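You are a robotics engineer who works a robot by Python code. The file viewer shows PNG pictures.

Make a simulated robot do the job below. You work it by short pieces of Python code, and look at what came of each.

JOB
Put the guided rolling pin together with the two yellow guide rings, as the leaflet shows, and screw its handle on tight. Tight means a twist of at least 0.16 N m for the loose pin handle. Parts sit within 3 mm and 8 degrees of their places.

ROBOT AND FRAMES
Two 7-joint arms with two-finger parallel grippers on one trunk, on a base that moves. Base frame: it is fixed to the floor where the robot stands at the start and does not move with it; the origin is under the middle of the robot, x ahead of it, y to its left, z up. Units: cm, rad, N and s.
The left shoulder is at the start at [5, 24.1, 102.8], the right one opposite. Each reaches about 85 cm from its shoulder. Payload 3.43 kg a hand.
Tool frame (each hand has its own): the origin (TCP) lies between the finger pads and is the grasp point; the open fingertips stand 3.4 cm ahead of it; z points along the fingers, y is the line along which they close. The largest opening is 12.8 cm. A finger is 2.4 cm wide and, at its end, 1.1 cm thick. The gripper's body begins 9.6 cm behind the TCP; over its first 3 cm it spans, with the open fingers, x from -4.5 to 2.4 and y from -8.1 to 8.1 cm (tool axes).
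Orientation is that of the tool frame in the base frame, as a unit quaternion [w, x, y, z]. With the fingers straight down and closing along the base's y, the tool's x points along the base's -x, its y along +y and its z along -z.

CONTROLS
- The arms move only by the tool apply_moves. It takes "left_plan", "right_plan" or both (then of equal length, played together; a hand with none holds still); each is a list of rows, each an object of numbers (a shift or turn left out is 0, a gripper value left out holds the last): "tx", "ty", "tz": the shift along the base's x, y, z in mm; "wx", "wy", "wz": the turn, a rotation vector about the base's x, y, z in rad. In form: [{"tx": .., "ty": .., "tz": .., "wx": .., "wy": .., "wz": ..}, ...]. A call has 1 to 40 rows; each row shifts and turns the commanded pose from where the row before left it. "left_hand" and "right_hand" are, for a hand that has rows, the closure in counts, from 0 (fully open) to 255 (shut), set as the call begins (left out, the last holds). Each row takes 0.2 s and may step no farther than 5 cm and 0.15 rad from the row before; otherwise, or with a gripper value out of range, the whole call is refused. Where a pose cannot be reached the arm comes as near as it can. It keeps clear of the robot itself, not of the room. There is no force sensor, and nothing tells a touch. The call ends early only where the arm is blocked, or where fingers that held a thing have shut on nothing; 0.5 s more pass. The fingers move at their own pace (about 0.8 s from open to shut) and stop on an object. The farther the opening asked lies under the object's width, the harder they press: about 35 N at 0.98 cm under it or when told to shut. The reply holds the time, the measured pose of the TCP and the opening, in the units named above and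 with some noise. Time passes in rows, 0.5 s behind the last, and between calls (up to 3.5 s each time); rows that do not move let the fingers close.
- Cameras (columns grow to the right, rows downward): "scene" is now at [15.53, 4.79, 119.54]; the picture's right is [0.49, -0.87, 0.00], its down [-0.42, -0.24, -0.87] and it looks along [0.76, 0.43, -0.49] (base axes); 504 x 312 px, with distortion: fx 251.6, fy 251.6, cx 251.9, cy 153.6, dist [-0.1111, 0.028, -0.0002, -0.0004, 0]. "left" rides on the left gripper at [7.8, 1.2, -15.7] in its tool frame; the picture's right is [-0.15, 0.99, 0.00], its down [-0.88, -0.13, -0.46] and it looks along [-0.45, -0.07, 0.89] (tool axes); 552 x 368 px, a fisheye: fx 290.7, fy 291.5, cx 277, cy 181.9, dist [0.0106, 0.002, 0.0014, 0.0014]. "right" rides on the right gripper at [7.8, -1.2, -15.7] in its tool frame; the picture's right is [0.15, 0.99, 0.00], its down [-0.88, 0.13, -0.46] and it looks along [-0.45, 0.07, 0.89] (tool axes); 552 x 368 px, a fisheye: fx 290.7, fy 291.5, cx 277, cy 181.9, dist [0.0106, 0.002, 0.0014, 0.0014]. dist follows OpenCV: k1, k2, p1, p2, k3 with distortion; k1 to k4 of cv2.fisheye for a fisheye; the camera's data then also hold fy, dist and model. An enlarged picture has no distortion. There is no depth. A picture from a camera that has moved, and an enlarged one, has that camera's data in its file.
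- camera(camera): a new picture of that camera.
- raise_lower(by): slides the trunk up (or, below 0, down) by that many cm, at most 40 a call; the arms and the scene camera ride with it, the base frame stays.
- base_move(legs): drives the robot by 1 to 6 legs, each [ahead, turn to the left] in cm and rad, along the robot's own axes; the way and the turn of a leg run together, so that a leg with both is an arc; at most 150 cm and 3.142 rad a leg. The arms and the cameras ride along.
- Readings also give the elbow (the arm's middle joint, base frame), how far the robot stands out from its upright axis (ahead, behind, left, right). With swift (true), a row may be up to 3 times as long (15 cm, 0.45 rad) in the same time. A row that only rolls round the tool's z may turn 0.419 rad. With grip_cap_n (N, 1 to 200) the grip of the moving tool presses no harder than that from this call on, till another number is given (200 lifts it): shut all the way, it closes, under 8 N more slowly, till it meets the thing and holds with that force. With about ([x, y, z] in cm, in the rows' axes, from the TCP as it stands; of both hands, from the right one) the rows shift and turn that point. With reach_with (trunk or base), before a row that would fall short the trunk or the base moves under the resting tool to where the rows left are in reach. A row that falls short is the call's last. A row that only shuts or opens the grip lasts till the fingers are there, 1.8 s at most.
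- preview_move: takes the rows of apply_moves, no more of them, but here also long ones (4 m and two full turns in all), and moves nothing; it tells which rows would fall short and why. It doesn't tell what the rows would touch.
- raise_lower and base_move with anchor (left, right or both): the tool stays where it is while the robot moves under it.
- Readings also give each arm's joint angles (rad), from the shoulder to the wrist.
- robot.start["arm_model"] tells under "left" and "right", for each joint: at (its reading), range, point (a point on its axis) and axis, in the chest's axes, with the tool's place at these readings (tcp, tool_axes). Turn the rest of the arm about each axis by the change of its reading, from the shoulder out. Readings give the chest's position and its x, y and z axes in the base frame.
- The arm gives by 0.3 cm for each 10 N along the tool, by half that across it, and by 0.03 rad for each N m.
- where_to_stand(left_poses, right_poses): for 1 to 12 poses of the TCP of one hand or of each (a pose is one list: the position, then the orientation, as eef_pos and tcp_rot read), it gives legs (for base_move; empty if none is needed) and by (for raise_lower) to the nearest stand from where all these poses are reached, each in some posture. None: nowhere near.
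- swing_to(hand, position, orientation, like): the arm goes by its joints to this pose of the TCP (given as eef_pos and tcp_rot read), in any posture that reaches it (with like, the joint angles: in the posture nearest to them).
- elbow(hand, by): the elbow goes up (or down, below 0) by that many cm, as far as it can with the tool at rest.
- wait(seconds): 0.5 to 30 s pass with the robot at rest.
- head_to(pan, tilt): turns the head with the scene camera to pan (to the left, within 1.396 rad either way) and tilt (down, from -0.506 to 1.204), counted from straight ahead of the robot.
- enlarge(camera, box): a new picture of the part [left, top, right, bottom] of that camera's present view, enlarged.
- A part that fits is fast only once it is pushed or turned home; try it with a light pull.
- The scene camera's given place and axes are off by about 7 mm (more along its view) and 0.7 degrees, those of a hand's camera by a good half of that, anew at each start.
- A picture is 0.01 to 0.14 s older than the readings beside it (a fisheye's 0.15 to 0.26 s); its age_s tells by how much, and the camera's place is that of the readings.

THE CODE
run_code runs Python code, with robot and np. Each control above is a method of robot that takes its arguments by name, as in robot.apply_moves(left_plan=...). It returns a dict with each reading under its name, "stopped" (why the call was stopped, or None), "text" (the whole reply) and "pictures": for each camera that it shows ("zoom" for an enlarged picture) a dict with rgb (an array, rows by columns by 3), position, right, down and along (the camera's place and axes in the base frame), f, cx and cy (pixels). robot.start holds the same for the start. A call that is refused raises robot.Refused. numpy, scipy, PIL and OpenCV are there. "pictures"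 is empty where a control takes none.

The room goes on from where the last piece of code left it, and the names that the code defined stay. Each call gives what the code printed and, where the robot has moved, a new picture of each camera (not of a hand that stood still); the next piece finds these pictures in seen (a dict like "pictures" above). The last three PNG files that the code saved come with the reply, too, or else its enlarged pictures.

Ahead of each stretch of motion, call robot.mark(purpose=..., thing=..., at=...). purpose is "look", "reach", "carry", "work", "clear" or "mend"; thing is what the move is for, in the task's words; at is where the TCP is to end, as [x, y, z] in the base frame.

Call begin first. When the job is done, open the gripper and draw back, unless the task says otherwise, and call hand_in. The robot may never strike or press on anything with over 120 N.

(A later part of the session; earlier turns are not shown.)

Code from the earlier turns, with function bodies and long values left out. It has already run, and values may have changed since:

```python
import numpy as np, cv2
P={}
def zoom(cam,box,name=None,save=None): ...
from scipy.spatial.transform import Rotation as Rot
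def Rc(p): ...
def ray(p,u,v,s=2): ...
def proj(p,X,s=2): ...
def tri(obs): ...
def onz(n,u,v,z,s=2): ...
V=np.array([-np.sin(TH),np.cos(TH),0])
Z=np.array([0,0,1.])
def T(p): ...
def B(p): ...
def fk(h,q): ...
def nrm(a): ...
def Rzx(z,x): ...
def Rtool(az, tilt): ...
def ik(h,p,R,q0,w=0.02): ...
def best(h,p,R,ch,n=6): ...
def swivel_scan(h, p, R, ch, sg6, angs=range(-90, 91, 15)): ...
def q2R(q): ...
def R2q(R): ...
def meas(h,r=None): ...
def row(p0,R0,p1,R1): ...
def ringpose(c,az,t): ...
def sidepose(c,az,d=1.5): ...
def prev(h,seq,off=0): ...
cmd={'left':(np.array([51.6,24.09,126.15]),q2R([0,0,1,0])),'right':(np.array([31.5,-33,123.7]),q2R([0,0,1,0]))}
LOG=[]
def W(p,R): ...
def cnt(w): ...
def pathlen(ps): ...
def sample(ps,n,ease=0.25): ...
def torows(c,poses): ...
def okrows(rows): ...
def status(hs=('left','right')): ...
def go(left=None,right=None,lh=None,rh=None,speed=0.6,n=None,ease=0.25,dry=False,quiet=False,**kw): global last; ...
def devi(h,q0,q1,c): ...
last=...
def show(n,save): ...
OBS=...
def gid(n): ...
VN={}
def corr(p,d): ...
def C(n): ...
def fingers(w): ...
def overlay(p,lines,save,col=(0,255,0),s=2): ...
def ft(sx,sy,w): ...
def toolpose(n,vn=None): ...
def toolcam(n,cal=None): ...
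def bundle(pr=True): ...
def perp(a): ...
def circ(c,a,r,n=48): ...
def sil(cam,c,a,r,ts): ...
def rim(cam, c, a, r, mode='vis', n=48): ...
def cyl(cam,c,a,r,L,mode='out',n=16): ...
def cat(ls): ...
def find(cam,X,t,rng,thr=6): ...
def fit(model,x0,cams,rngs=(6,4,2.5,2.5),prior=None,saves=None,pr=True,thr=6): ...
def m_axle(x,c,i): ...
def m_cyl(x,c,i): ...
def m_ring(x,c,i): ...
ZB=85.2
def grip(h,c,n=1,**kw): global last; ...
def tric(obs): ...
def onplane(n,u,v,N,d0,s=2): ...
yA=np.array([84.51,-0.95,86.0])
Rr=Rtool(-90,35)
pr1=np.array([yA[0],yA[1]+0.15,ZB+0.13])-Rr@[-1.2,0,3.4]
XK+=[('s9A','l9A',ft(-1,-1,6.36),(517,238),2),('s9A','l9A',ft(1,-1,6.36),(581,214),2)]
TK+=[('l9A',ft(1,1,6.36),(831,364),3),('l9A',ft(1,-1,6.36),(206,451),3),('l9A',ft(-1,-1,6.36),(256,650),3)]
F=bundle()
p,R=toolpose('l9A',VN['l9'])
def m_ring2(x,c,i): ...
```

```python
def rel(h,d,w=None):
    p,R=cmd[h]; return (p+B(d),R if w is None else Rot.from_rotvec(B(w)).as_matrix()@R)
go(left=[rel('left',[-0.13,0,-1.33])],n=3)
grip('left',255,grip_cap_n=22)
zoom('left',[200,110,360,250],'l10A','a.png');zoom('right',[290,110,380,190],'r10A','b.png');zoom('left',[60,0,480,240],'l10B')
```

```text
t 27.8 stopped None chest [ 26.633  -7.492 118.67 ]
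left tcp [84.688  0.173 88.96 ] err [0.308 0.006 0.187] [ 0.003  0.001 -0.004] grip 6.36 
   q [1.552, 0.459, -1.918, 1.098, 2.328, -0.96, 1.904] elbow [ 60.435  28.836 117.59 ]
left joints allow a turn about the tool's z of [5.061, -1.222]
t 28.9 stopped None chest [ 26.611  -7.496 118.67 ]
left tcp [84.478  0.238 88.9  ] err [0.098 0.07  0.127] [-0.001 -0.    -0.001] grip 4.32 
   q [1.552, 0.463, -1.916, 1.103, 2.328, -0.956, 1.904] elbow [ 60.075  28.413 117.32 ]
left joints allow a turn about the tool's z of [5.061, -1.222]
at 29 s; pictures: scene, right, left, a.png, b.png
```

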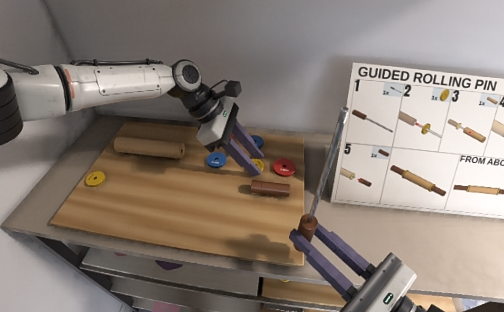

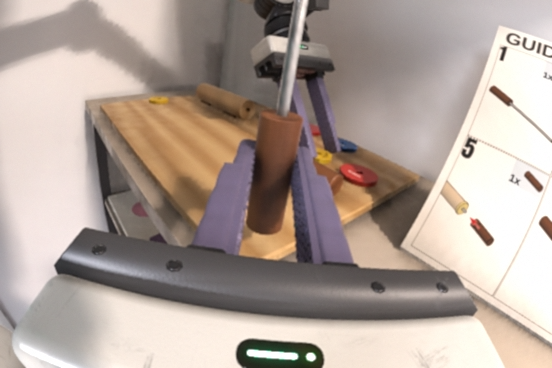

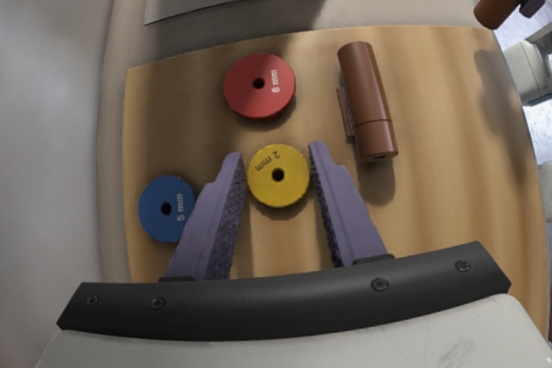

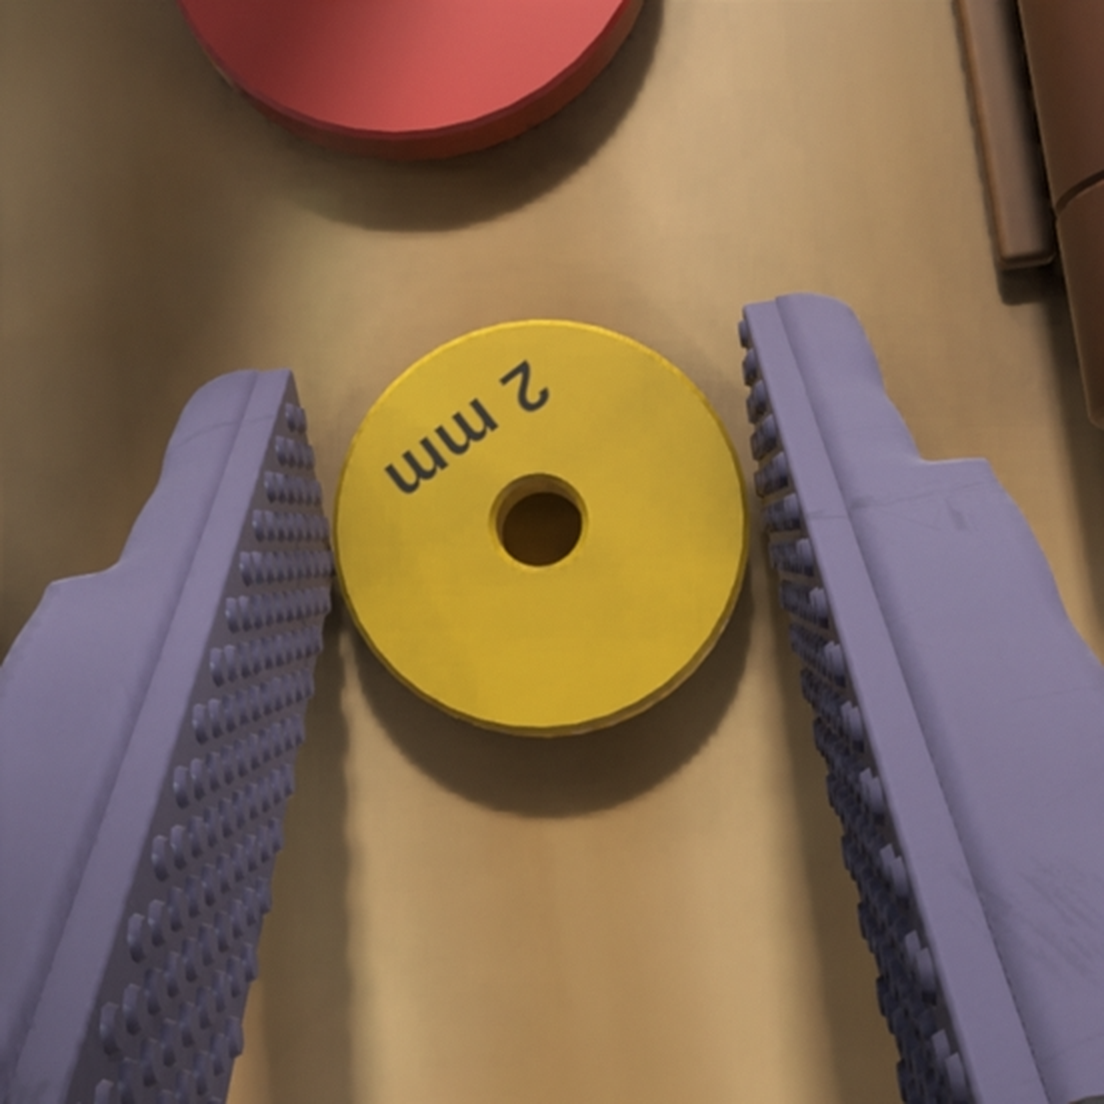

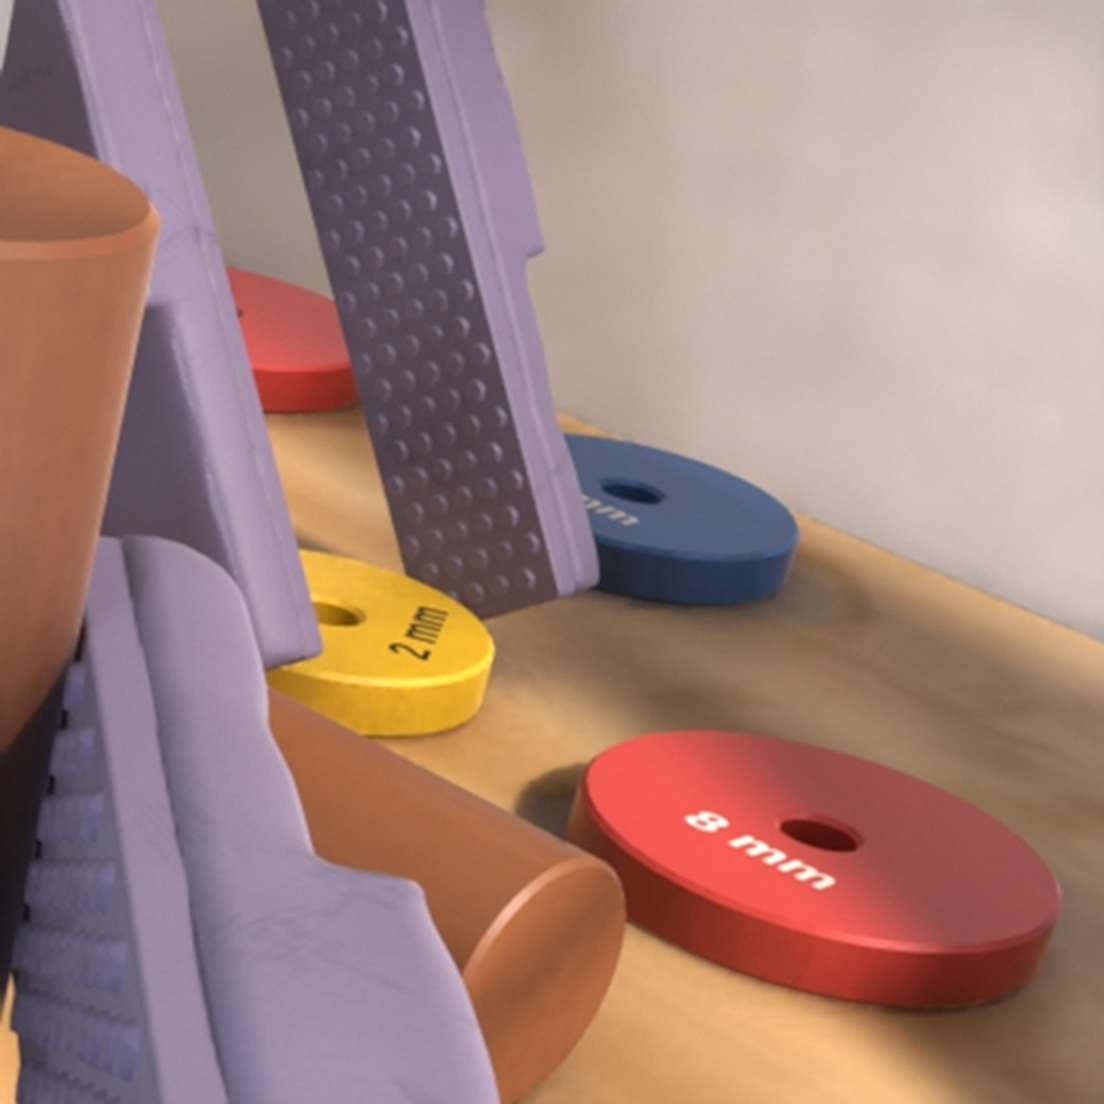

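```python
x=robot.camera(camera='left');print(x['text'],x.keys())
zoom('left',[200,110,360,250],'l10C','a.png');zoom('scene',[320,95,370,135],'s10t','b.png');zoom('scene',[270,95,380,250],'s10A','c.png')
print(T(P['l10A']['position']),T(P['l10C']['position']),P['l10C']['age_s'])
```

```text
taken dict_keys(['stopped', 'text', 'taken', 'pictures'])
[ 83.401   2.868 106.2  ] [ 83.401   2.868 106.2  ] 0.236
at 29 s; pictures: a.png, b.png, c.png
```

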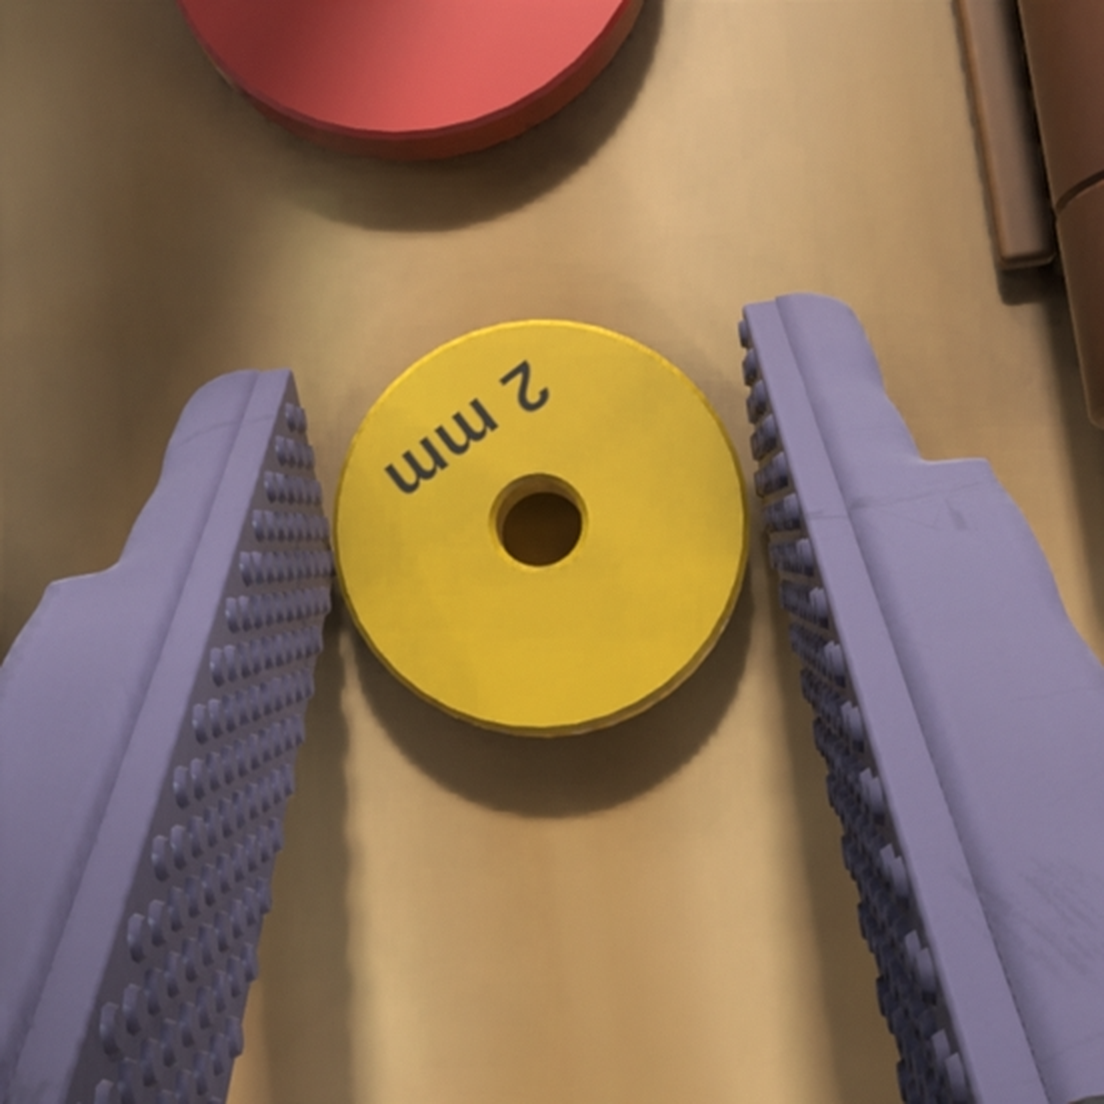

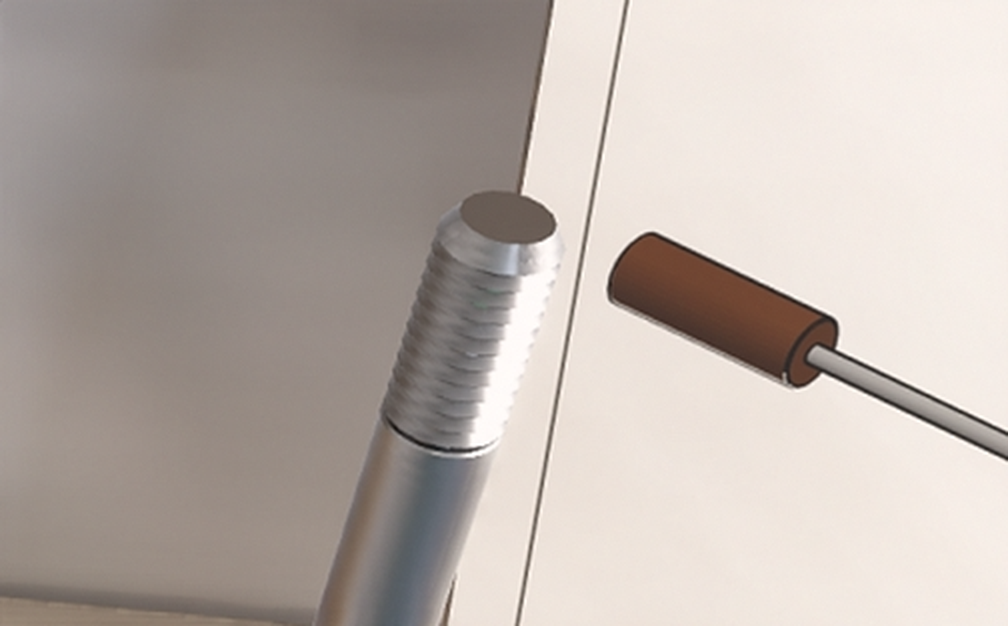

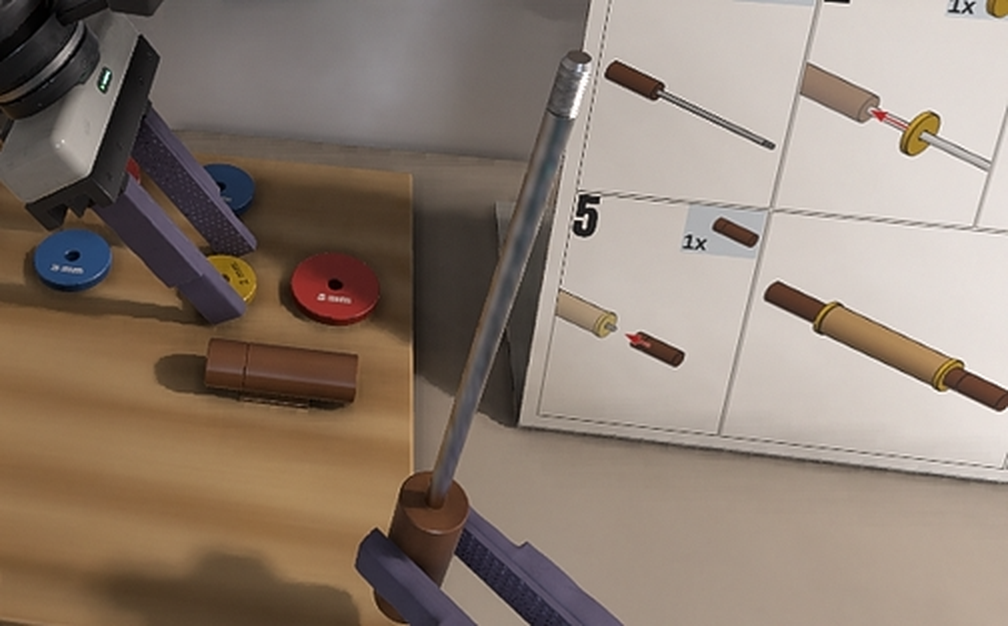

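```python
def go(left=None,right=None,lh=None,rh=None,speed=0.6,n=None,ease=0.25,dry=False,quiet=False,hold=0,**kw):
    global last
    wp={h:[cmd[h]]+list(w) for h,w in(('left',left),('right',right)) if w}
    if n is None: n=max(2,int(np.ceil(max(pathlen(w).sum() for w in wp.values())/speed)))
    while True:
        poses={h:sample(w,n,ease) for h,w in wp.items()};rows={h:torows(cmd[h],poses[h]) for h in wp}
        if all(okrows(r) for r in rows.values()):break
        n+=1
    assert n+hold<=40,n
    a={h+'_plan':rows[h]+[{'tx':0}]*hold for h in wp}
    if dry: print(n,robot.preview_move(**a)['text']);return poses
    if lh is not None:a['left_hand']=lh
    if rh is not None:a['right_hand']=rh
    last=robot.apply_moves(**a,**kw);LOG.append(last)
    for h in wp: cmd[h]=poses[h][-1]
    if not quiet or last['stopped']: status(wp.keys())
    return last['stopped'] is None
def m_h(x,c,i): return cyl(c,np.array(x[:3]),nrm([-1,x[3],x[4]]),1.4,8.4)
for n in('r7A','r8A'): xh=fit(m_h,[3.3,0,2.1,0,0],[toolcam(n)],rngs=(10,6,3,2))
p,R=toolpose('r10A');print('root by arm',T(p+R@xh[:3]),'tip',T(p+R@(xh[:3]+[21.7,0,0])))
for z in(95.8,96.1):print(T(onplane('s10A',436,501,Z,z)),T(onplane('s10t',508,217,Z,z+21.7)))
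p,R=toolpose('l10A');ringT=R.T@(F['yA']-p);print('ring top in tool',ringT)
tip=T(onplane('s10t',508,217,Z,117.7))
Ri=Rtool(-93,35)
def ringat(c,R): return W(np.array(c)-R@ringT,R)
path=[ringat(yA+[-0.3,0.3,5],Rr),ringat([73,-2,113],Rtool(-92,35)),ringat(tip+[0,4.3,3.0],Ri)]
go(left=path,dry=True)
robot.mark(purpose='carry',thing='the first yellow guide ring',at=list(ringat(tip-[0,0,20.9],Ri)[0]))
go(left=path,speed=0.45,ease=0.3,hold=2)
zoom('left',[200,70,360,220],'l11A','a.png');zoom('scene',[250,55,380,140],'s11A','b.png');zoom('left',[60,0,480,240],'l11B','c.png')
```

```text
x [ 3.599  0.001  1.769 -0.003  0.037] sd [0.01  0.007 0.069 0.001 0.008] med 0.2 [62]
x [3.114 0.027 2.196 0.    0.064] sd [0.012 0.007 0.075 0.001 0.009] med 0.28 [70]
root by arm [ 64.731 -11.909  95.962] tip [ 64.723 -11.88  117.662]
[ 64.808 -12.374  95.8  ] [ 64.971 -12.328 117.5  ]
[ 64.628 -12.321  96.1  ] [ 64.514 -12.193 117.8  ]
ring top in tool [-0.642  0.027  2.963]
15 every row is in reach
t 33.3 stopped None chest [ 26.643  -7.495 118.68 ]
left tcp [ 64.834  -6.645 123.55 ] err [0.079 0.122 0.054] [-0.005 -0.001 -0.002] grip 4.3 
   q [2.318, 0.606, -1.738, 1.723, 2.513, -1.204, 2.611] elbow [ 51.464  32.293 136.42 ]
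left joints allow a turn about the tool's z of [5.934, -0.524]
at 33 s; pictures: scene, left, a.png, b.png, c.png
```

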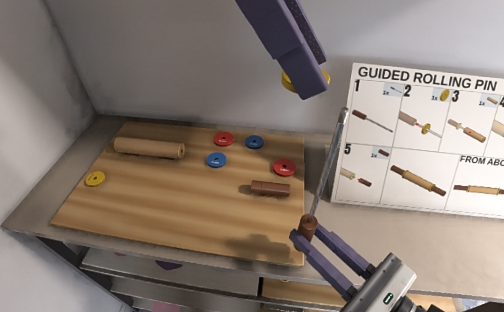

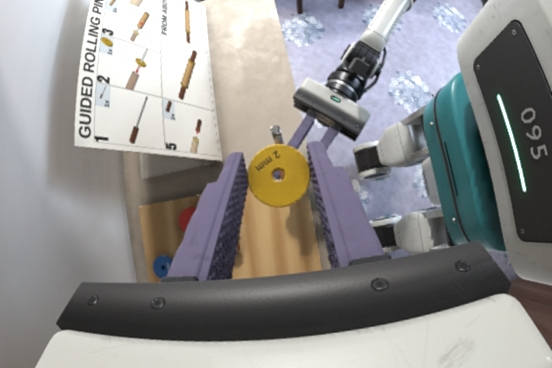

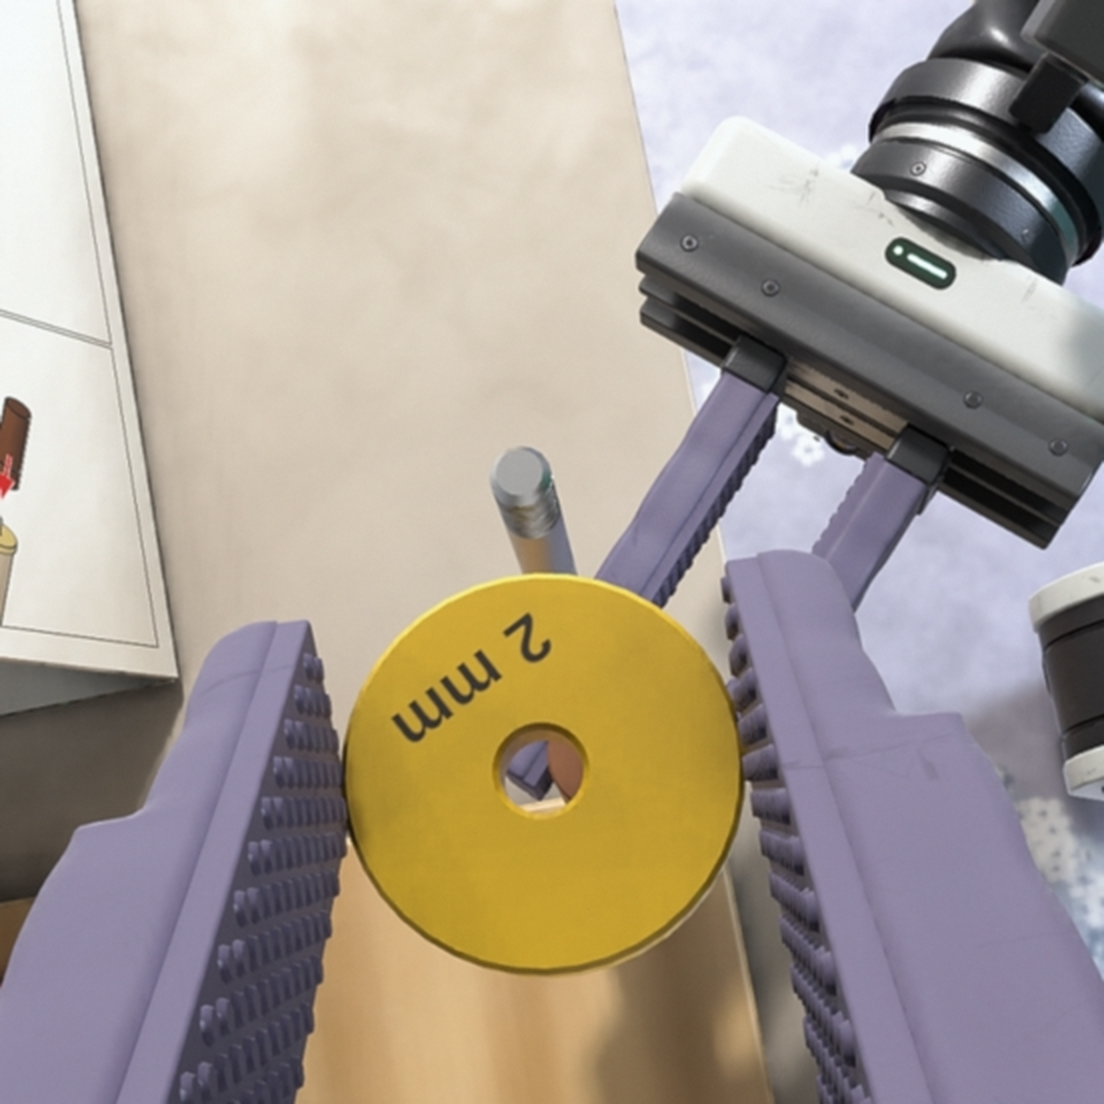

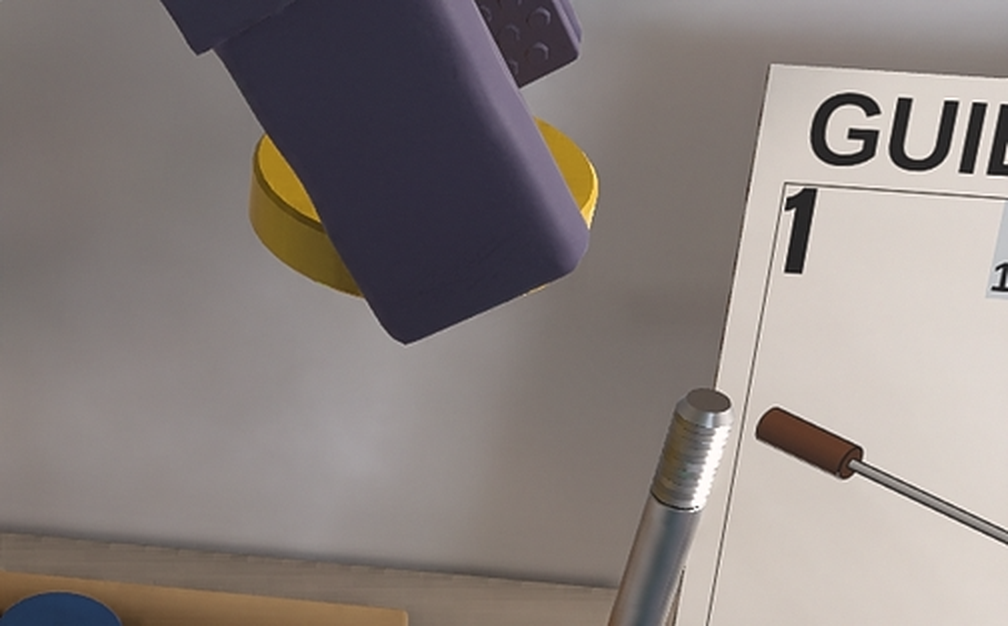

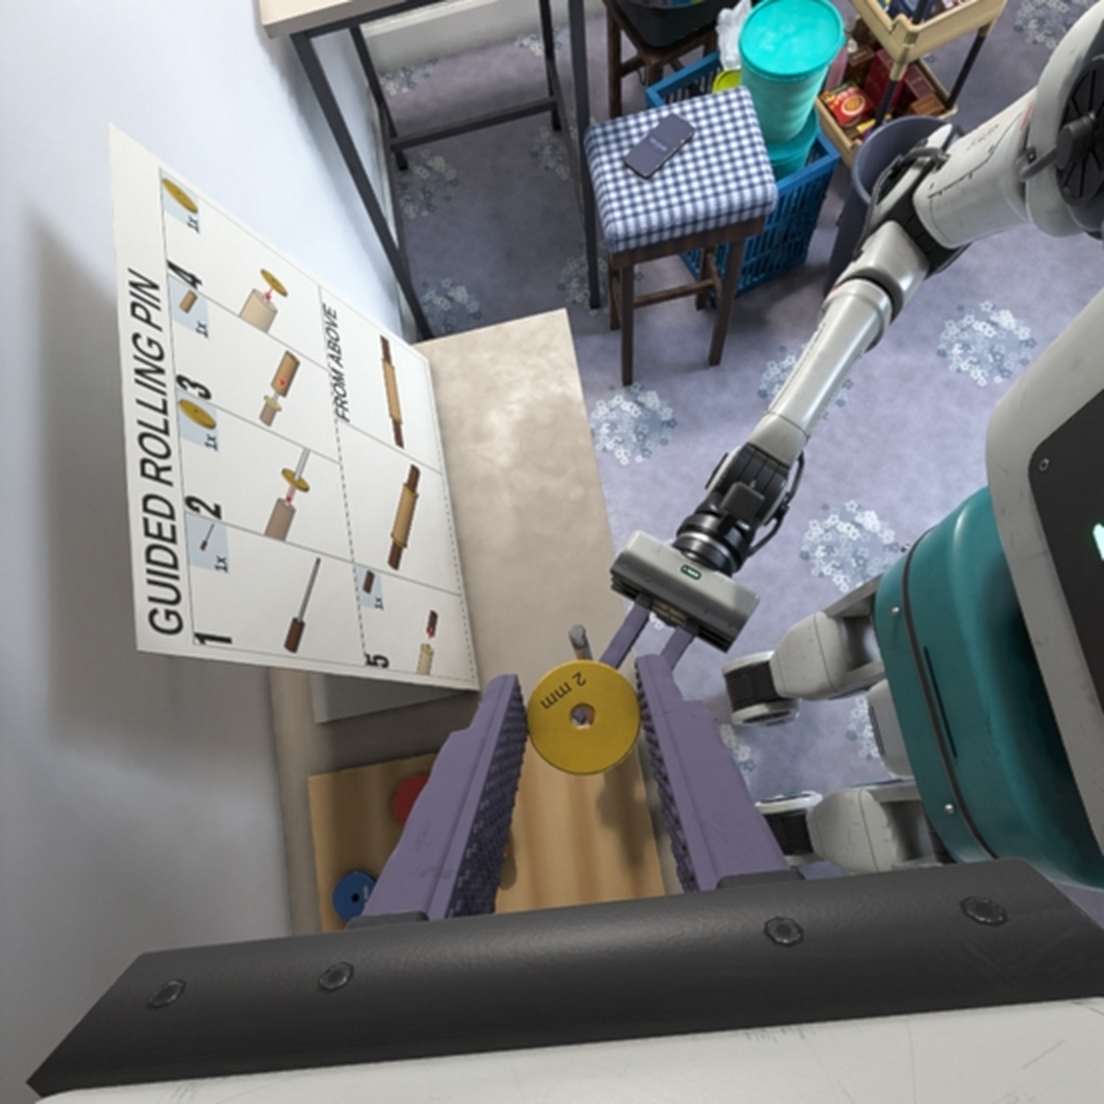

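```python
X,e=tric([('l11A',520,475),('s11A',708,402)]);print('tip',T(X),e);tipm=X
def m_ringf(x,c,i):
    p=B(x[:3]);a=B(nrm([x[3],x[4],1]))
    if i==0: return [rim(c,p,a,2.135,'all'),rim(c,p,a,0.52,'all',24)]
    p=p+V*x[5]
    return [rim(c,p-0.06*a,a,2.2,'out',96),rim(c,p-0.74*a,-a,2.2,'out',96),sil(c,p,-a,2.2,np.linspace(.15,.65,4))]
p,R=toolpose('l11A');r0=T(p+R@ringT);print(r0)
overlay(C('s11A'),[circ(B(r0)-Z*0.06,Z,2.2)[0],circ(B(r0)-Z*0.74,Z,2.2)[0]]+[L@R.T+p for L in fingers(4.3)],'c.png')
xr=fit(m_ringf,np.r_[r0,0,0,0],[C('l11A'),C('s11A')],rngs=(8,5,3,2),saves={0:'a.png',1:'b.png'})
```

```text
tip [ 64.506 -12.132 117.774] [0.032 0.032]
[ 64.721  -7.89  120.724]
x [ 64.753  -7.776 120.839  -0.011  -0.006  -0.052] sd [0.002 0.002 0.004 0.003 0.003 0.003] med 0.2 [61, 67]
at 33 s; pictures: c.png, a.png, b.png
```

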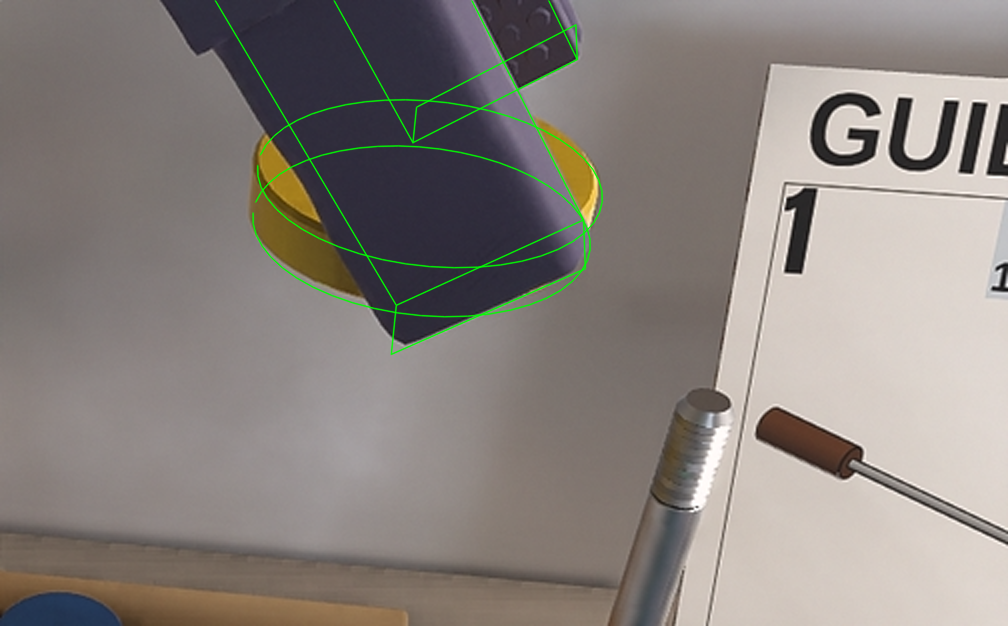

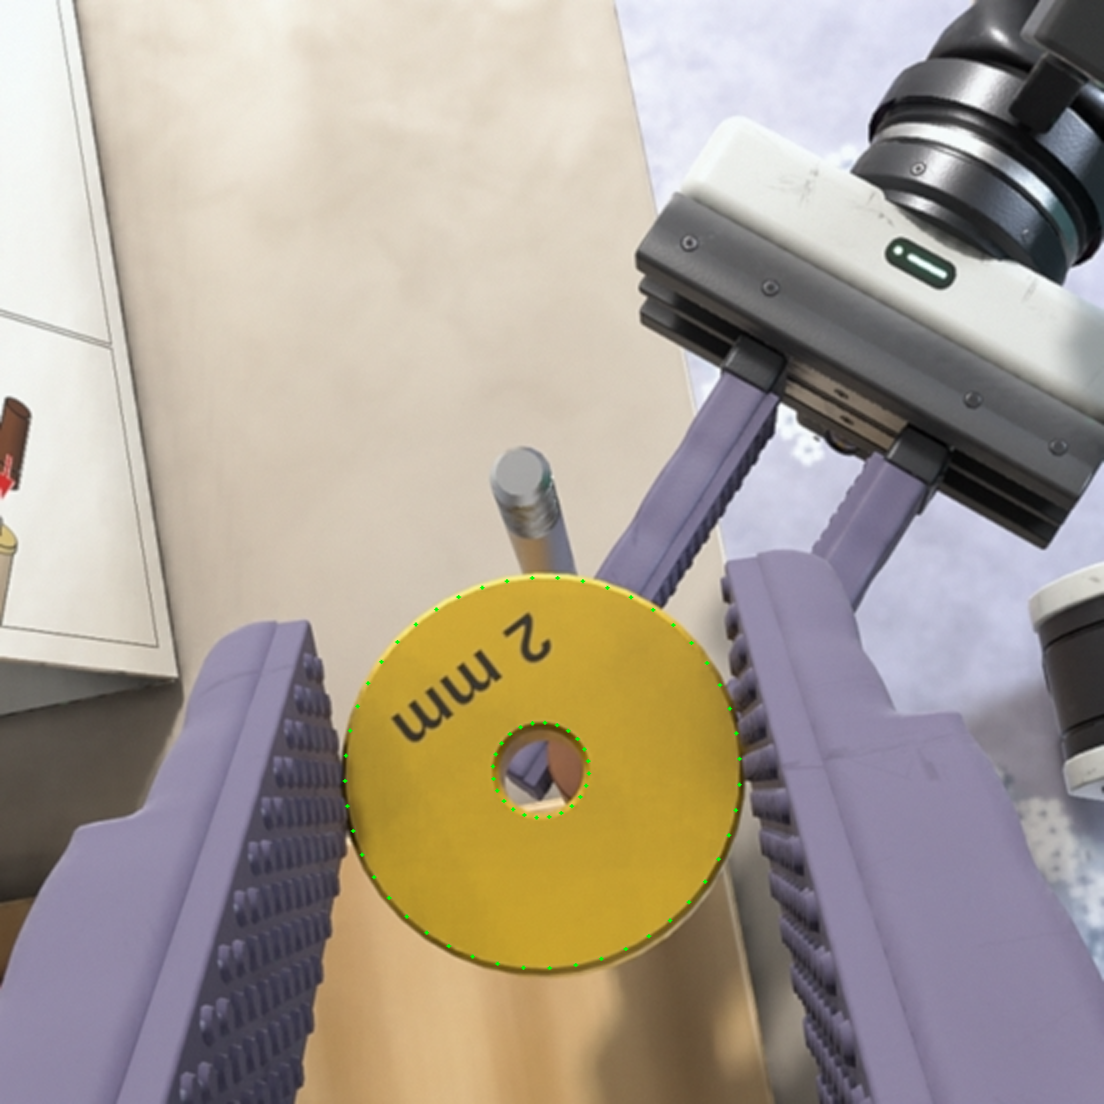

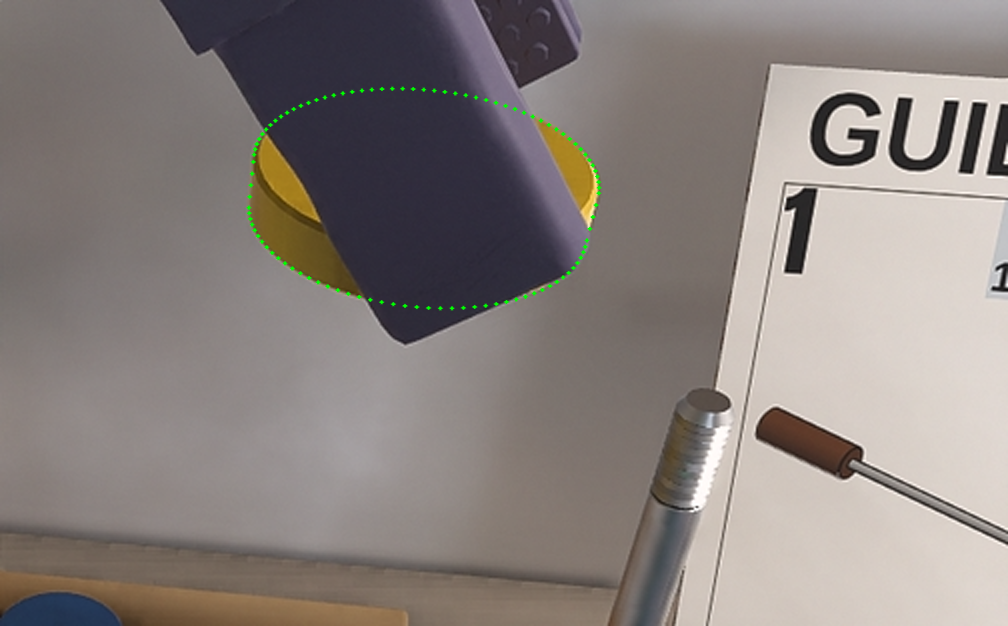

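```python
d=T(tipm)+[0,0,1.15]-np.array([64.753,-7.80,120.84]);print(d)
go(left=[rel('left',d*[.8,.8,.5]),rel('left',d)],n=5,ease=0.4,hold=3)
zoom('left',[232,130,324,220],'l12A','a.png');zoom('scene',[300,65,390,135],'s12A','b.png')
xr=fit(m_ringf,np.r_[T(tipm)+[0,0,1.15],0,0,0],[C('l12A'),C('s12A')],rngs=(12,8,5,3,2))
print(T(onplane('l12A',552,552,Z,tipm[2])),proj(C('l12A'),tipm),proj(C('s12A'),tipm))
```

```text
[-0.247 -4.332 -1.916]
t 35.0 stopped None chest [ 26.643  -7.495 118.68 ]
left tcp [ 64.643 -10.958 121.59 ] err [0.135 0.142 0.01 ] [-0.005 -0.001 -0.002] grip 4.3 
   q [2.306, 0.497, -1.761, 1.73, 2.498, -1.094, 2.656] elbow [ 52.513  29.504 137.43 ]
left joints allow a turn about the tool's z of [5.934, -0.524]
x [ 64.517 -12.074 118.829  -0.002   0.011  -0.106] sd [0.001 0.001 0.004 0.003 0.002 0.003] med 0.24 [67, 48]
[ 64.613 -12.297 117.774] [[573.747 574.561]] [[489.761 399.235]]
at 35 s; pictures: scene, left, a.png, b.png
```

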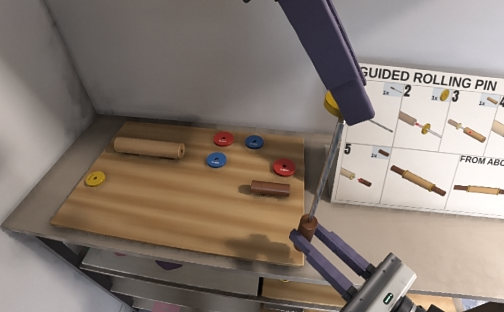

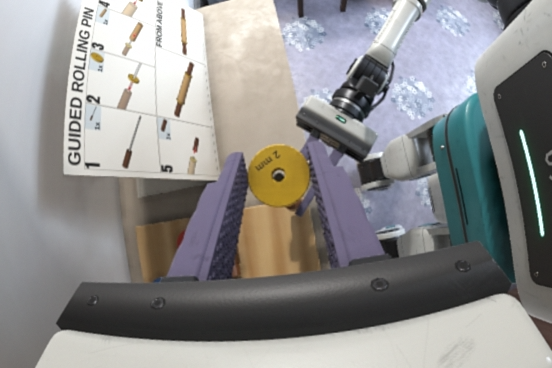

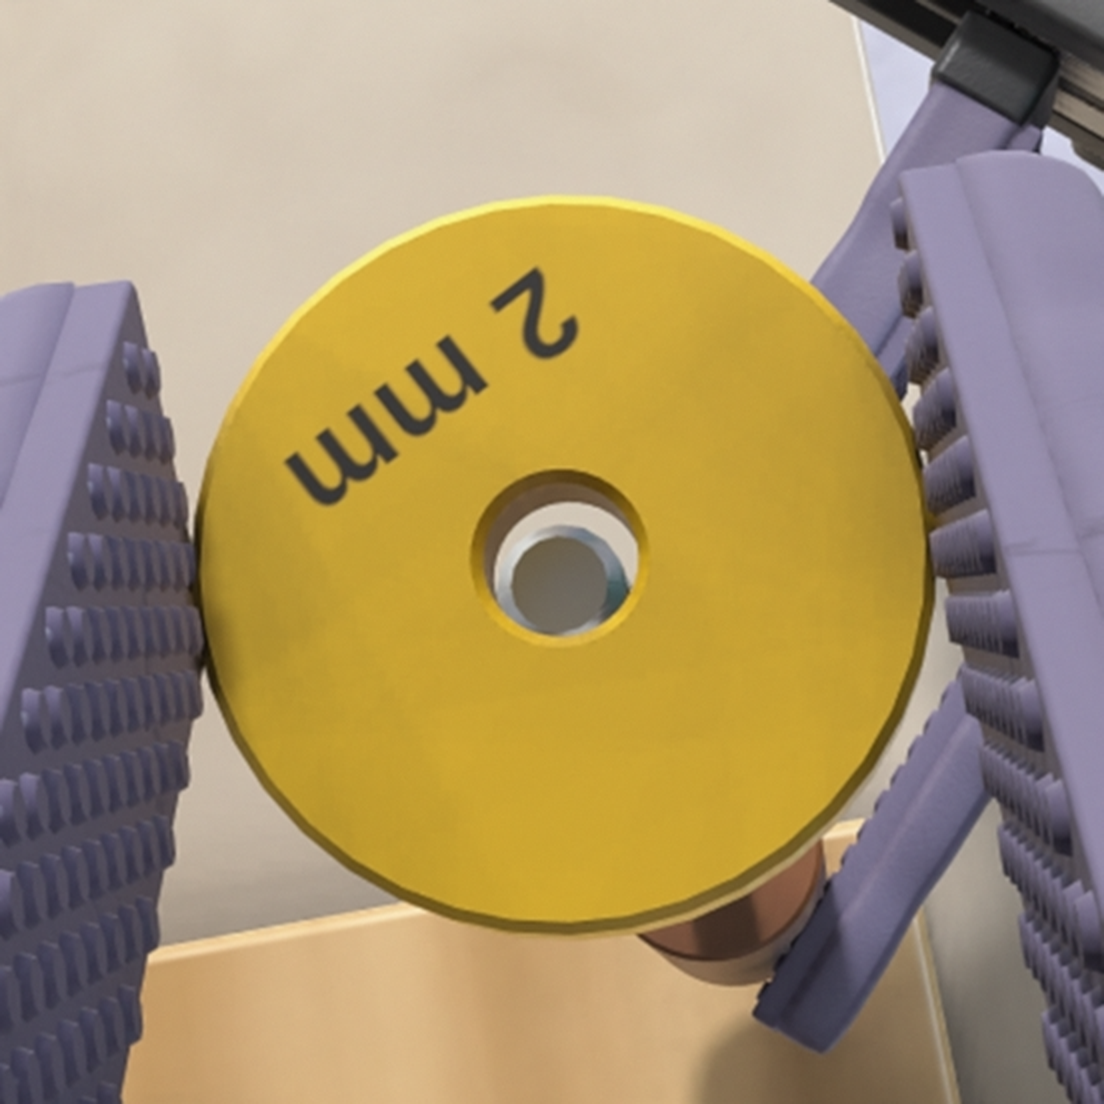

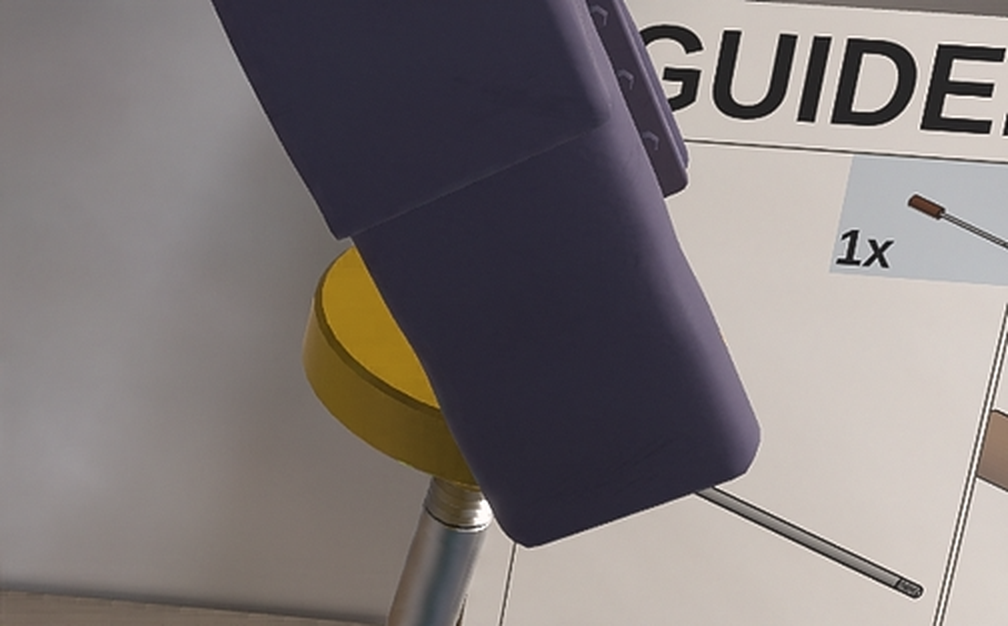

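```python
t2=T(onplane('l12A',559,585,Z,tipm[2]));d=t2-xr[:3];print(d)
go(left=[rel('left',[d[0],d[1],-0.25]),rel('left',[d[0],d[1],-2.2])],n=7,ease=0.4,hold=1)
zoom('left',[232,130,324,220],'l13A','a.png');zoom('scene',[300,85,390,155],'s13A','b.png')
```

```text
[ 0.09  -0.011 -1.055]
t 36.7 stopped None chest [ 26.643  -7.495 118.68 ]
left tcp [ 64.681 -11.074 119.38 ] err [0.083 0.037 0.   ] [-0.001 -0.002 -0.002] grip 4.3 
   q [2.274, 0.508, -1.78, 1.773, 2.463, -1.045, 2.66] elbow [ 53.532  30.269 136.51 ]
left joints allow a turn about the tool's z of [5.934, -0.524]
at 37 s; pictures: scene, left, a.png, b.png
```

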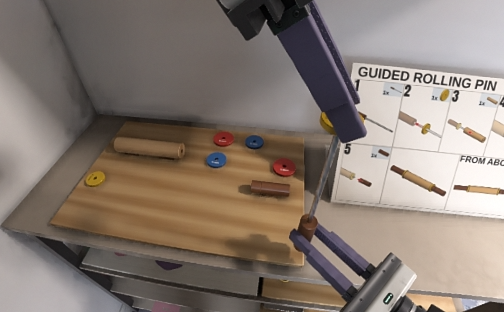

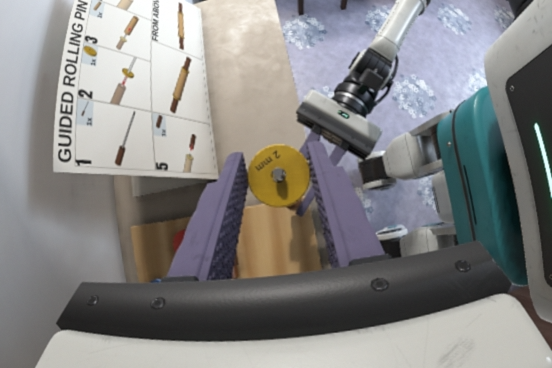

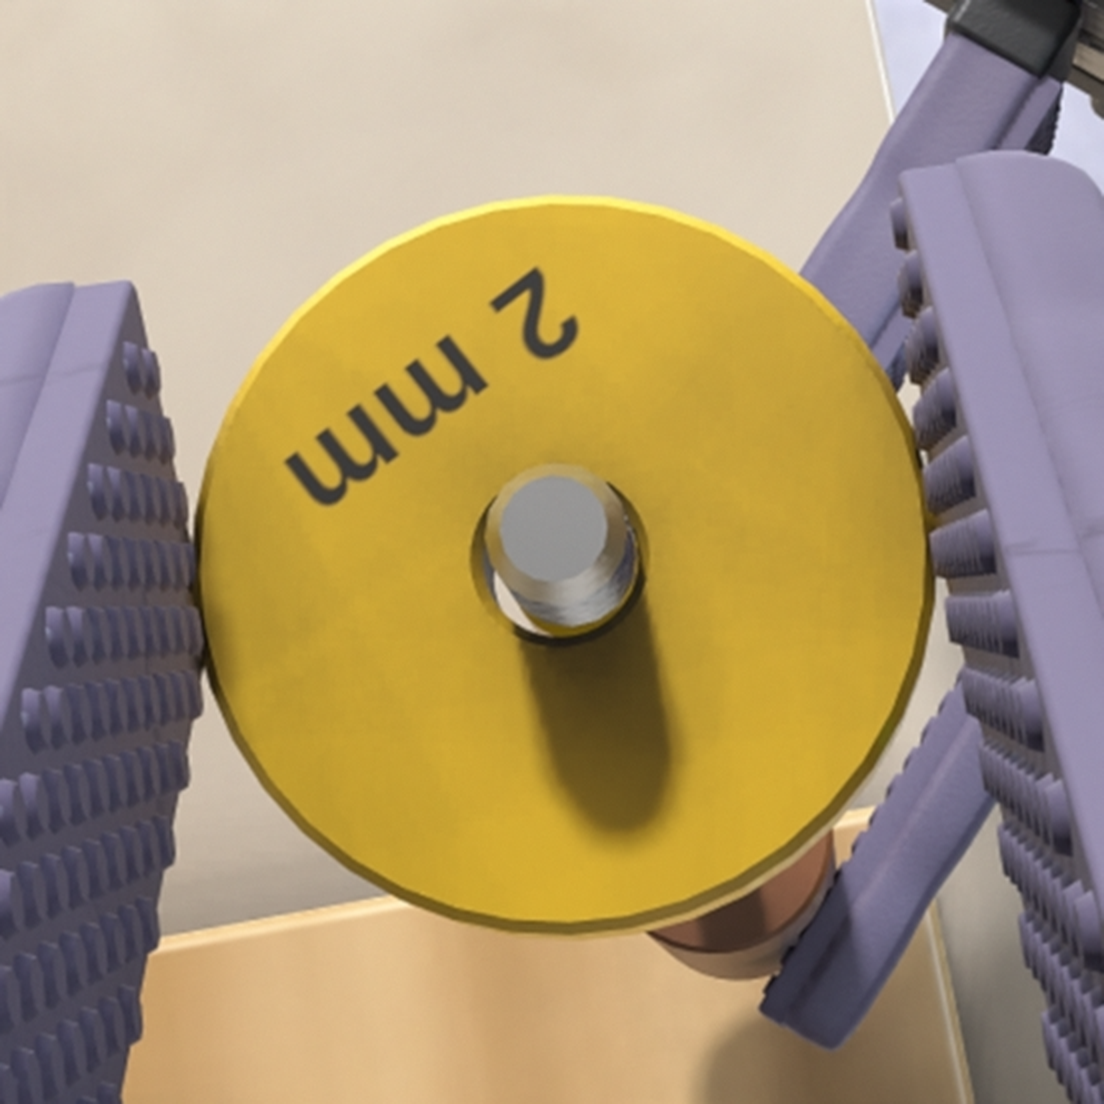

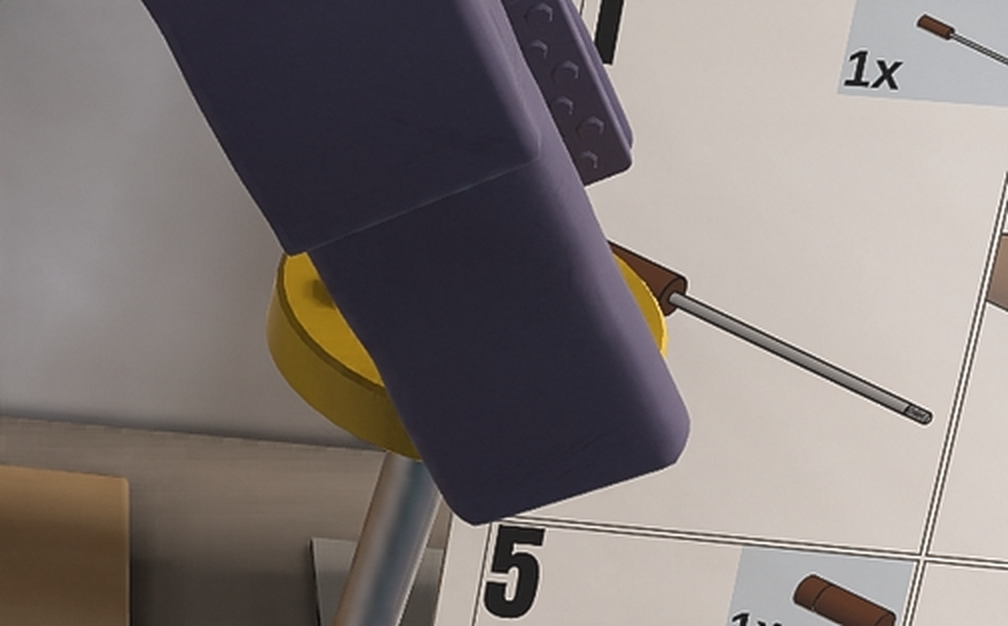

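```python
path=[rel('left',[0.08,-0.14,-19.6])]
go(left=path,dry=True)
go(left=path,n=14,ease=0.35,hold=1)
zoom('right',[210,40,360,170],'r14A','a.png');zoom('scene',[250,90,380,250],'s14A','b.png')
```

```text
7 every row is in reach
t 39.9 stopped None chest [ 26.47   -7.547 118.6  ]
left tcp [ 64.65  -11.106  99.95 ] err [-0.028  0.145  0.17 ] [-0.003  0.    -0.001] grip 4.3 
   q [2.025, 0.475, -2.068, 1.986, 2.129, -0.593, 2.686] elbow [ 57.769  29.317 130.47 ]
left joints allow a turn about the tool's z of [5.76, -0.873]
at 40 s; pictures: scene, left, a.png, b.png
```

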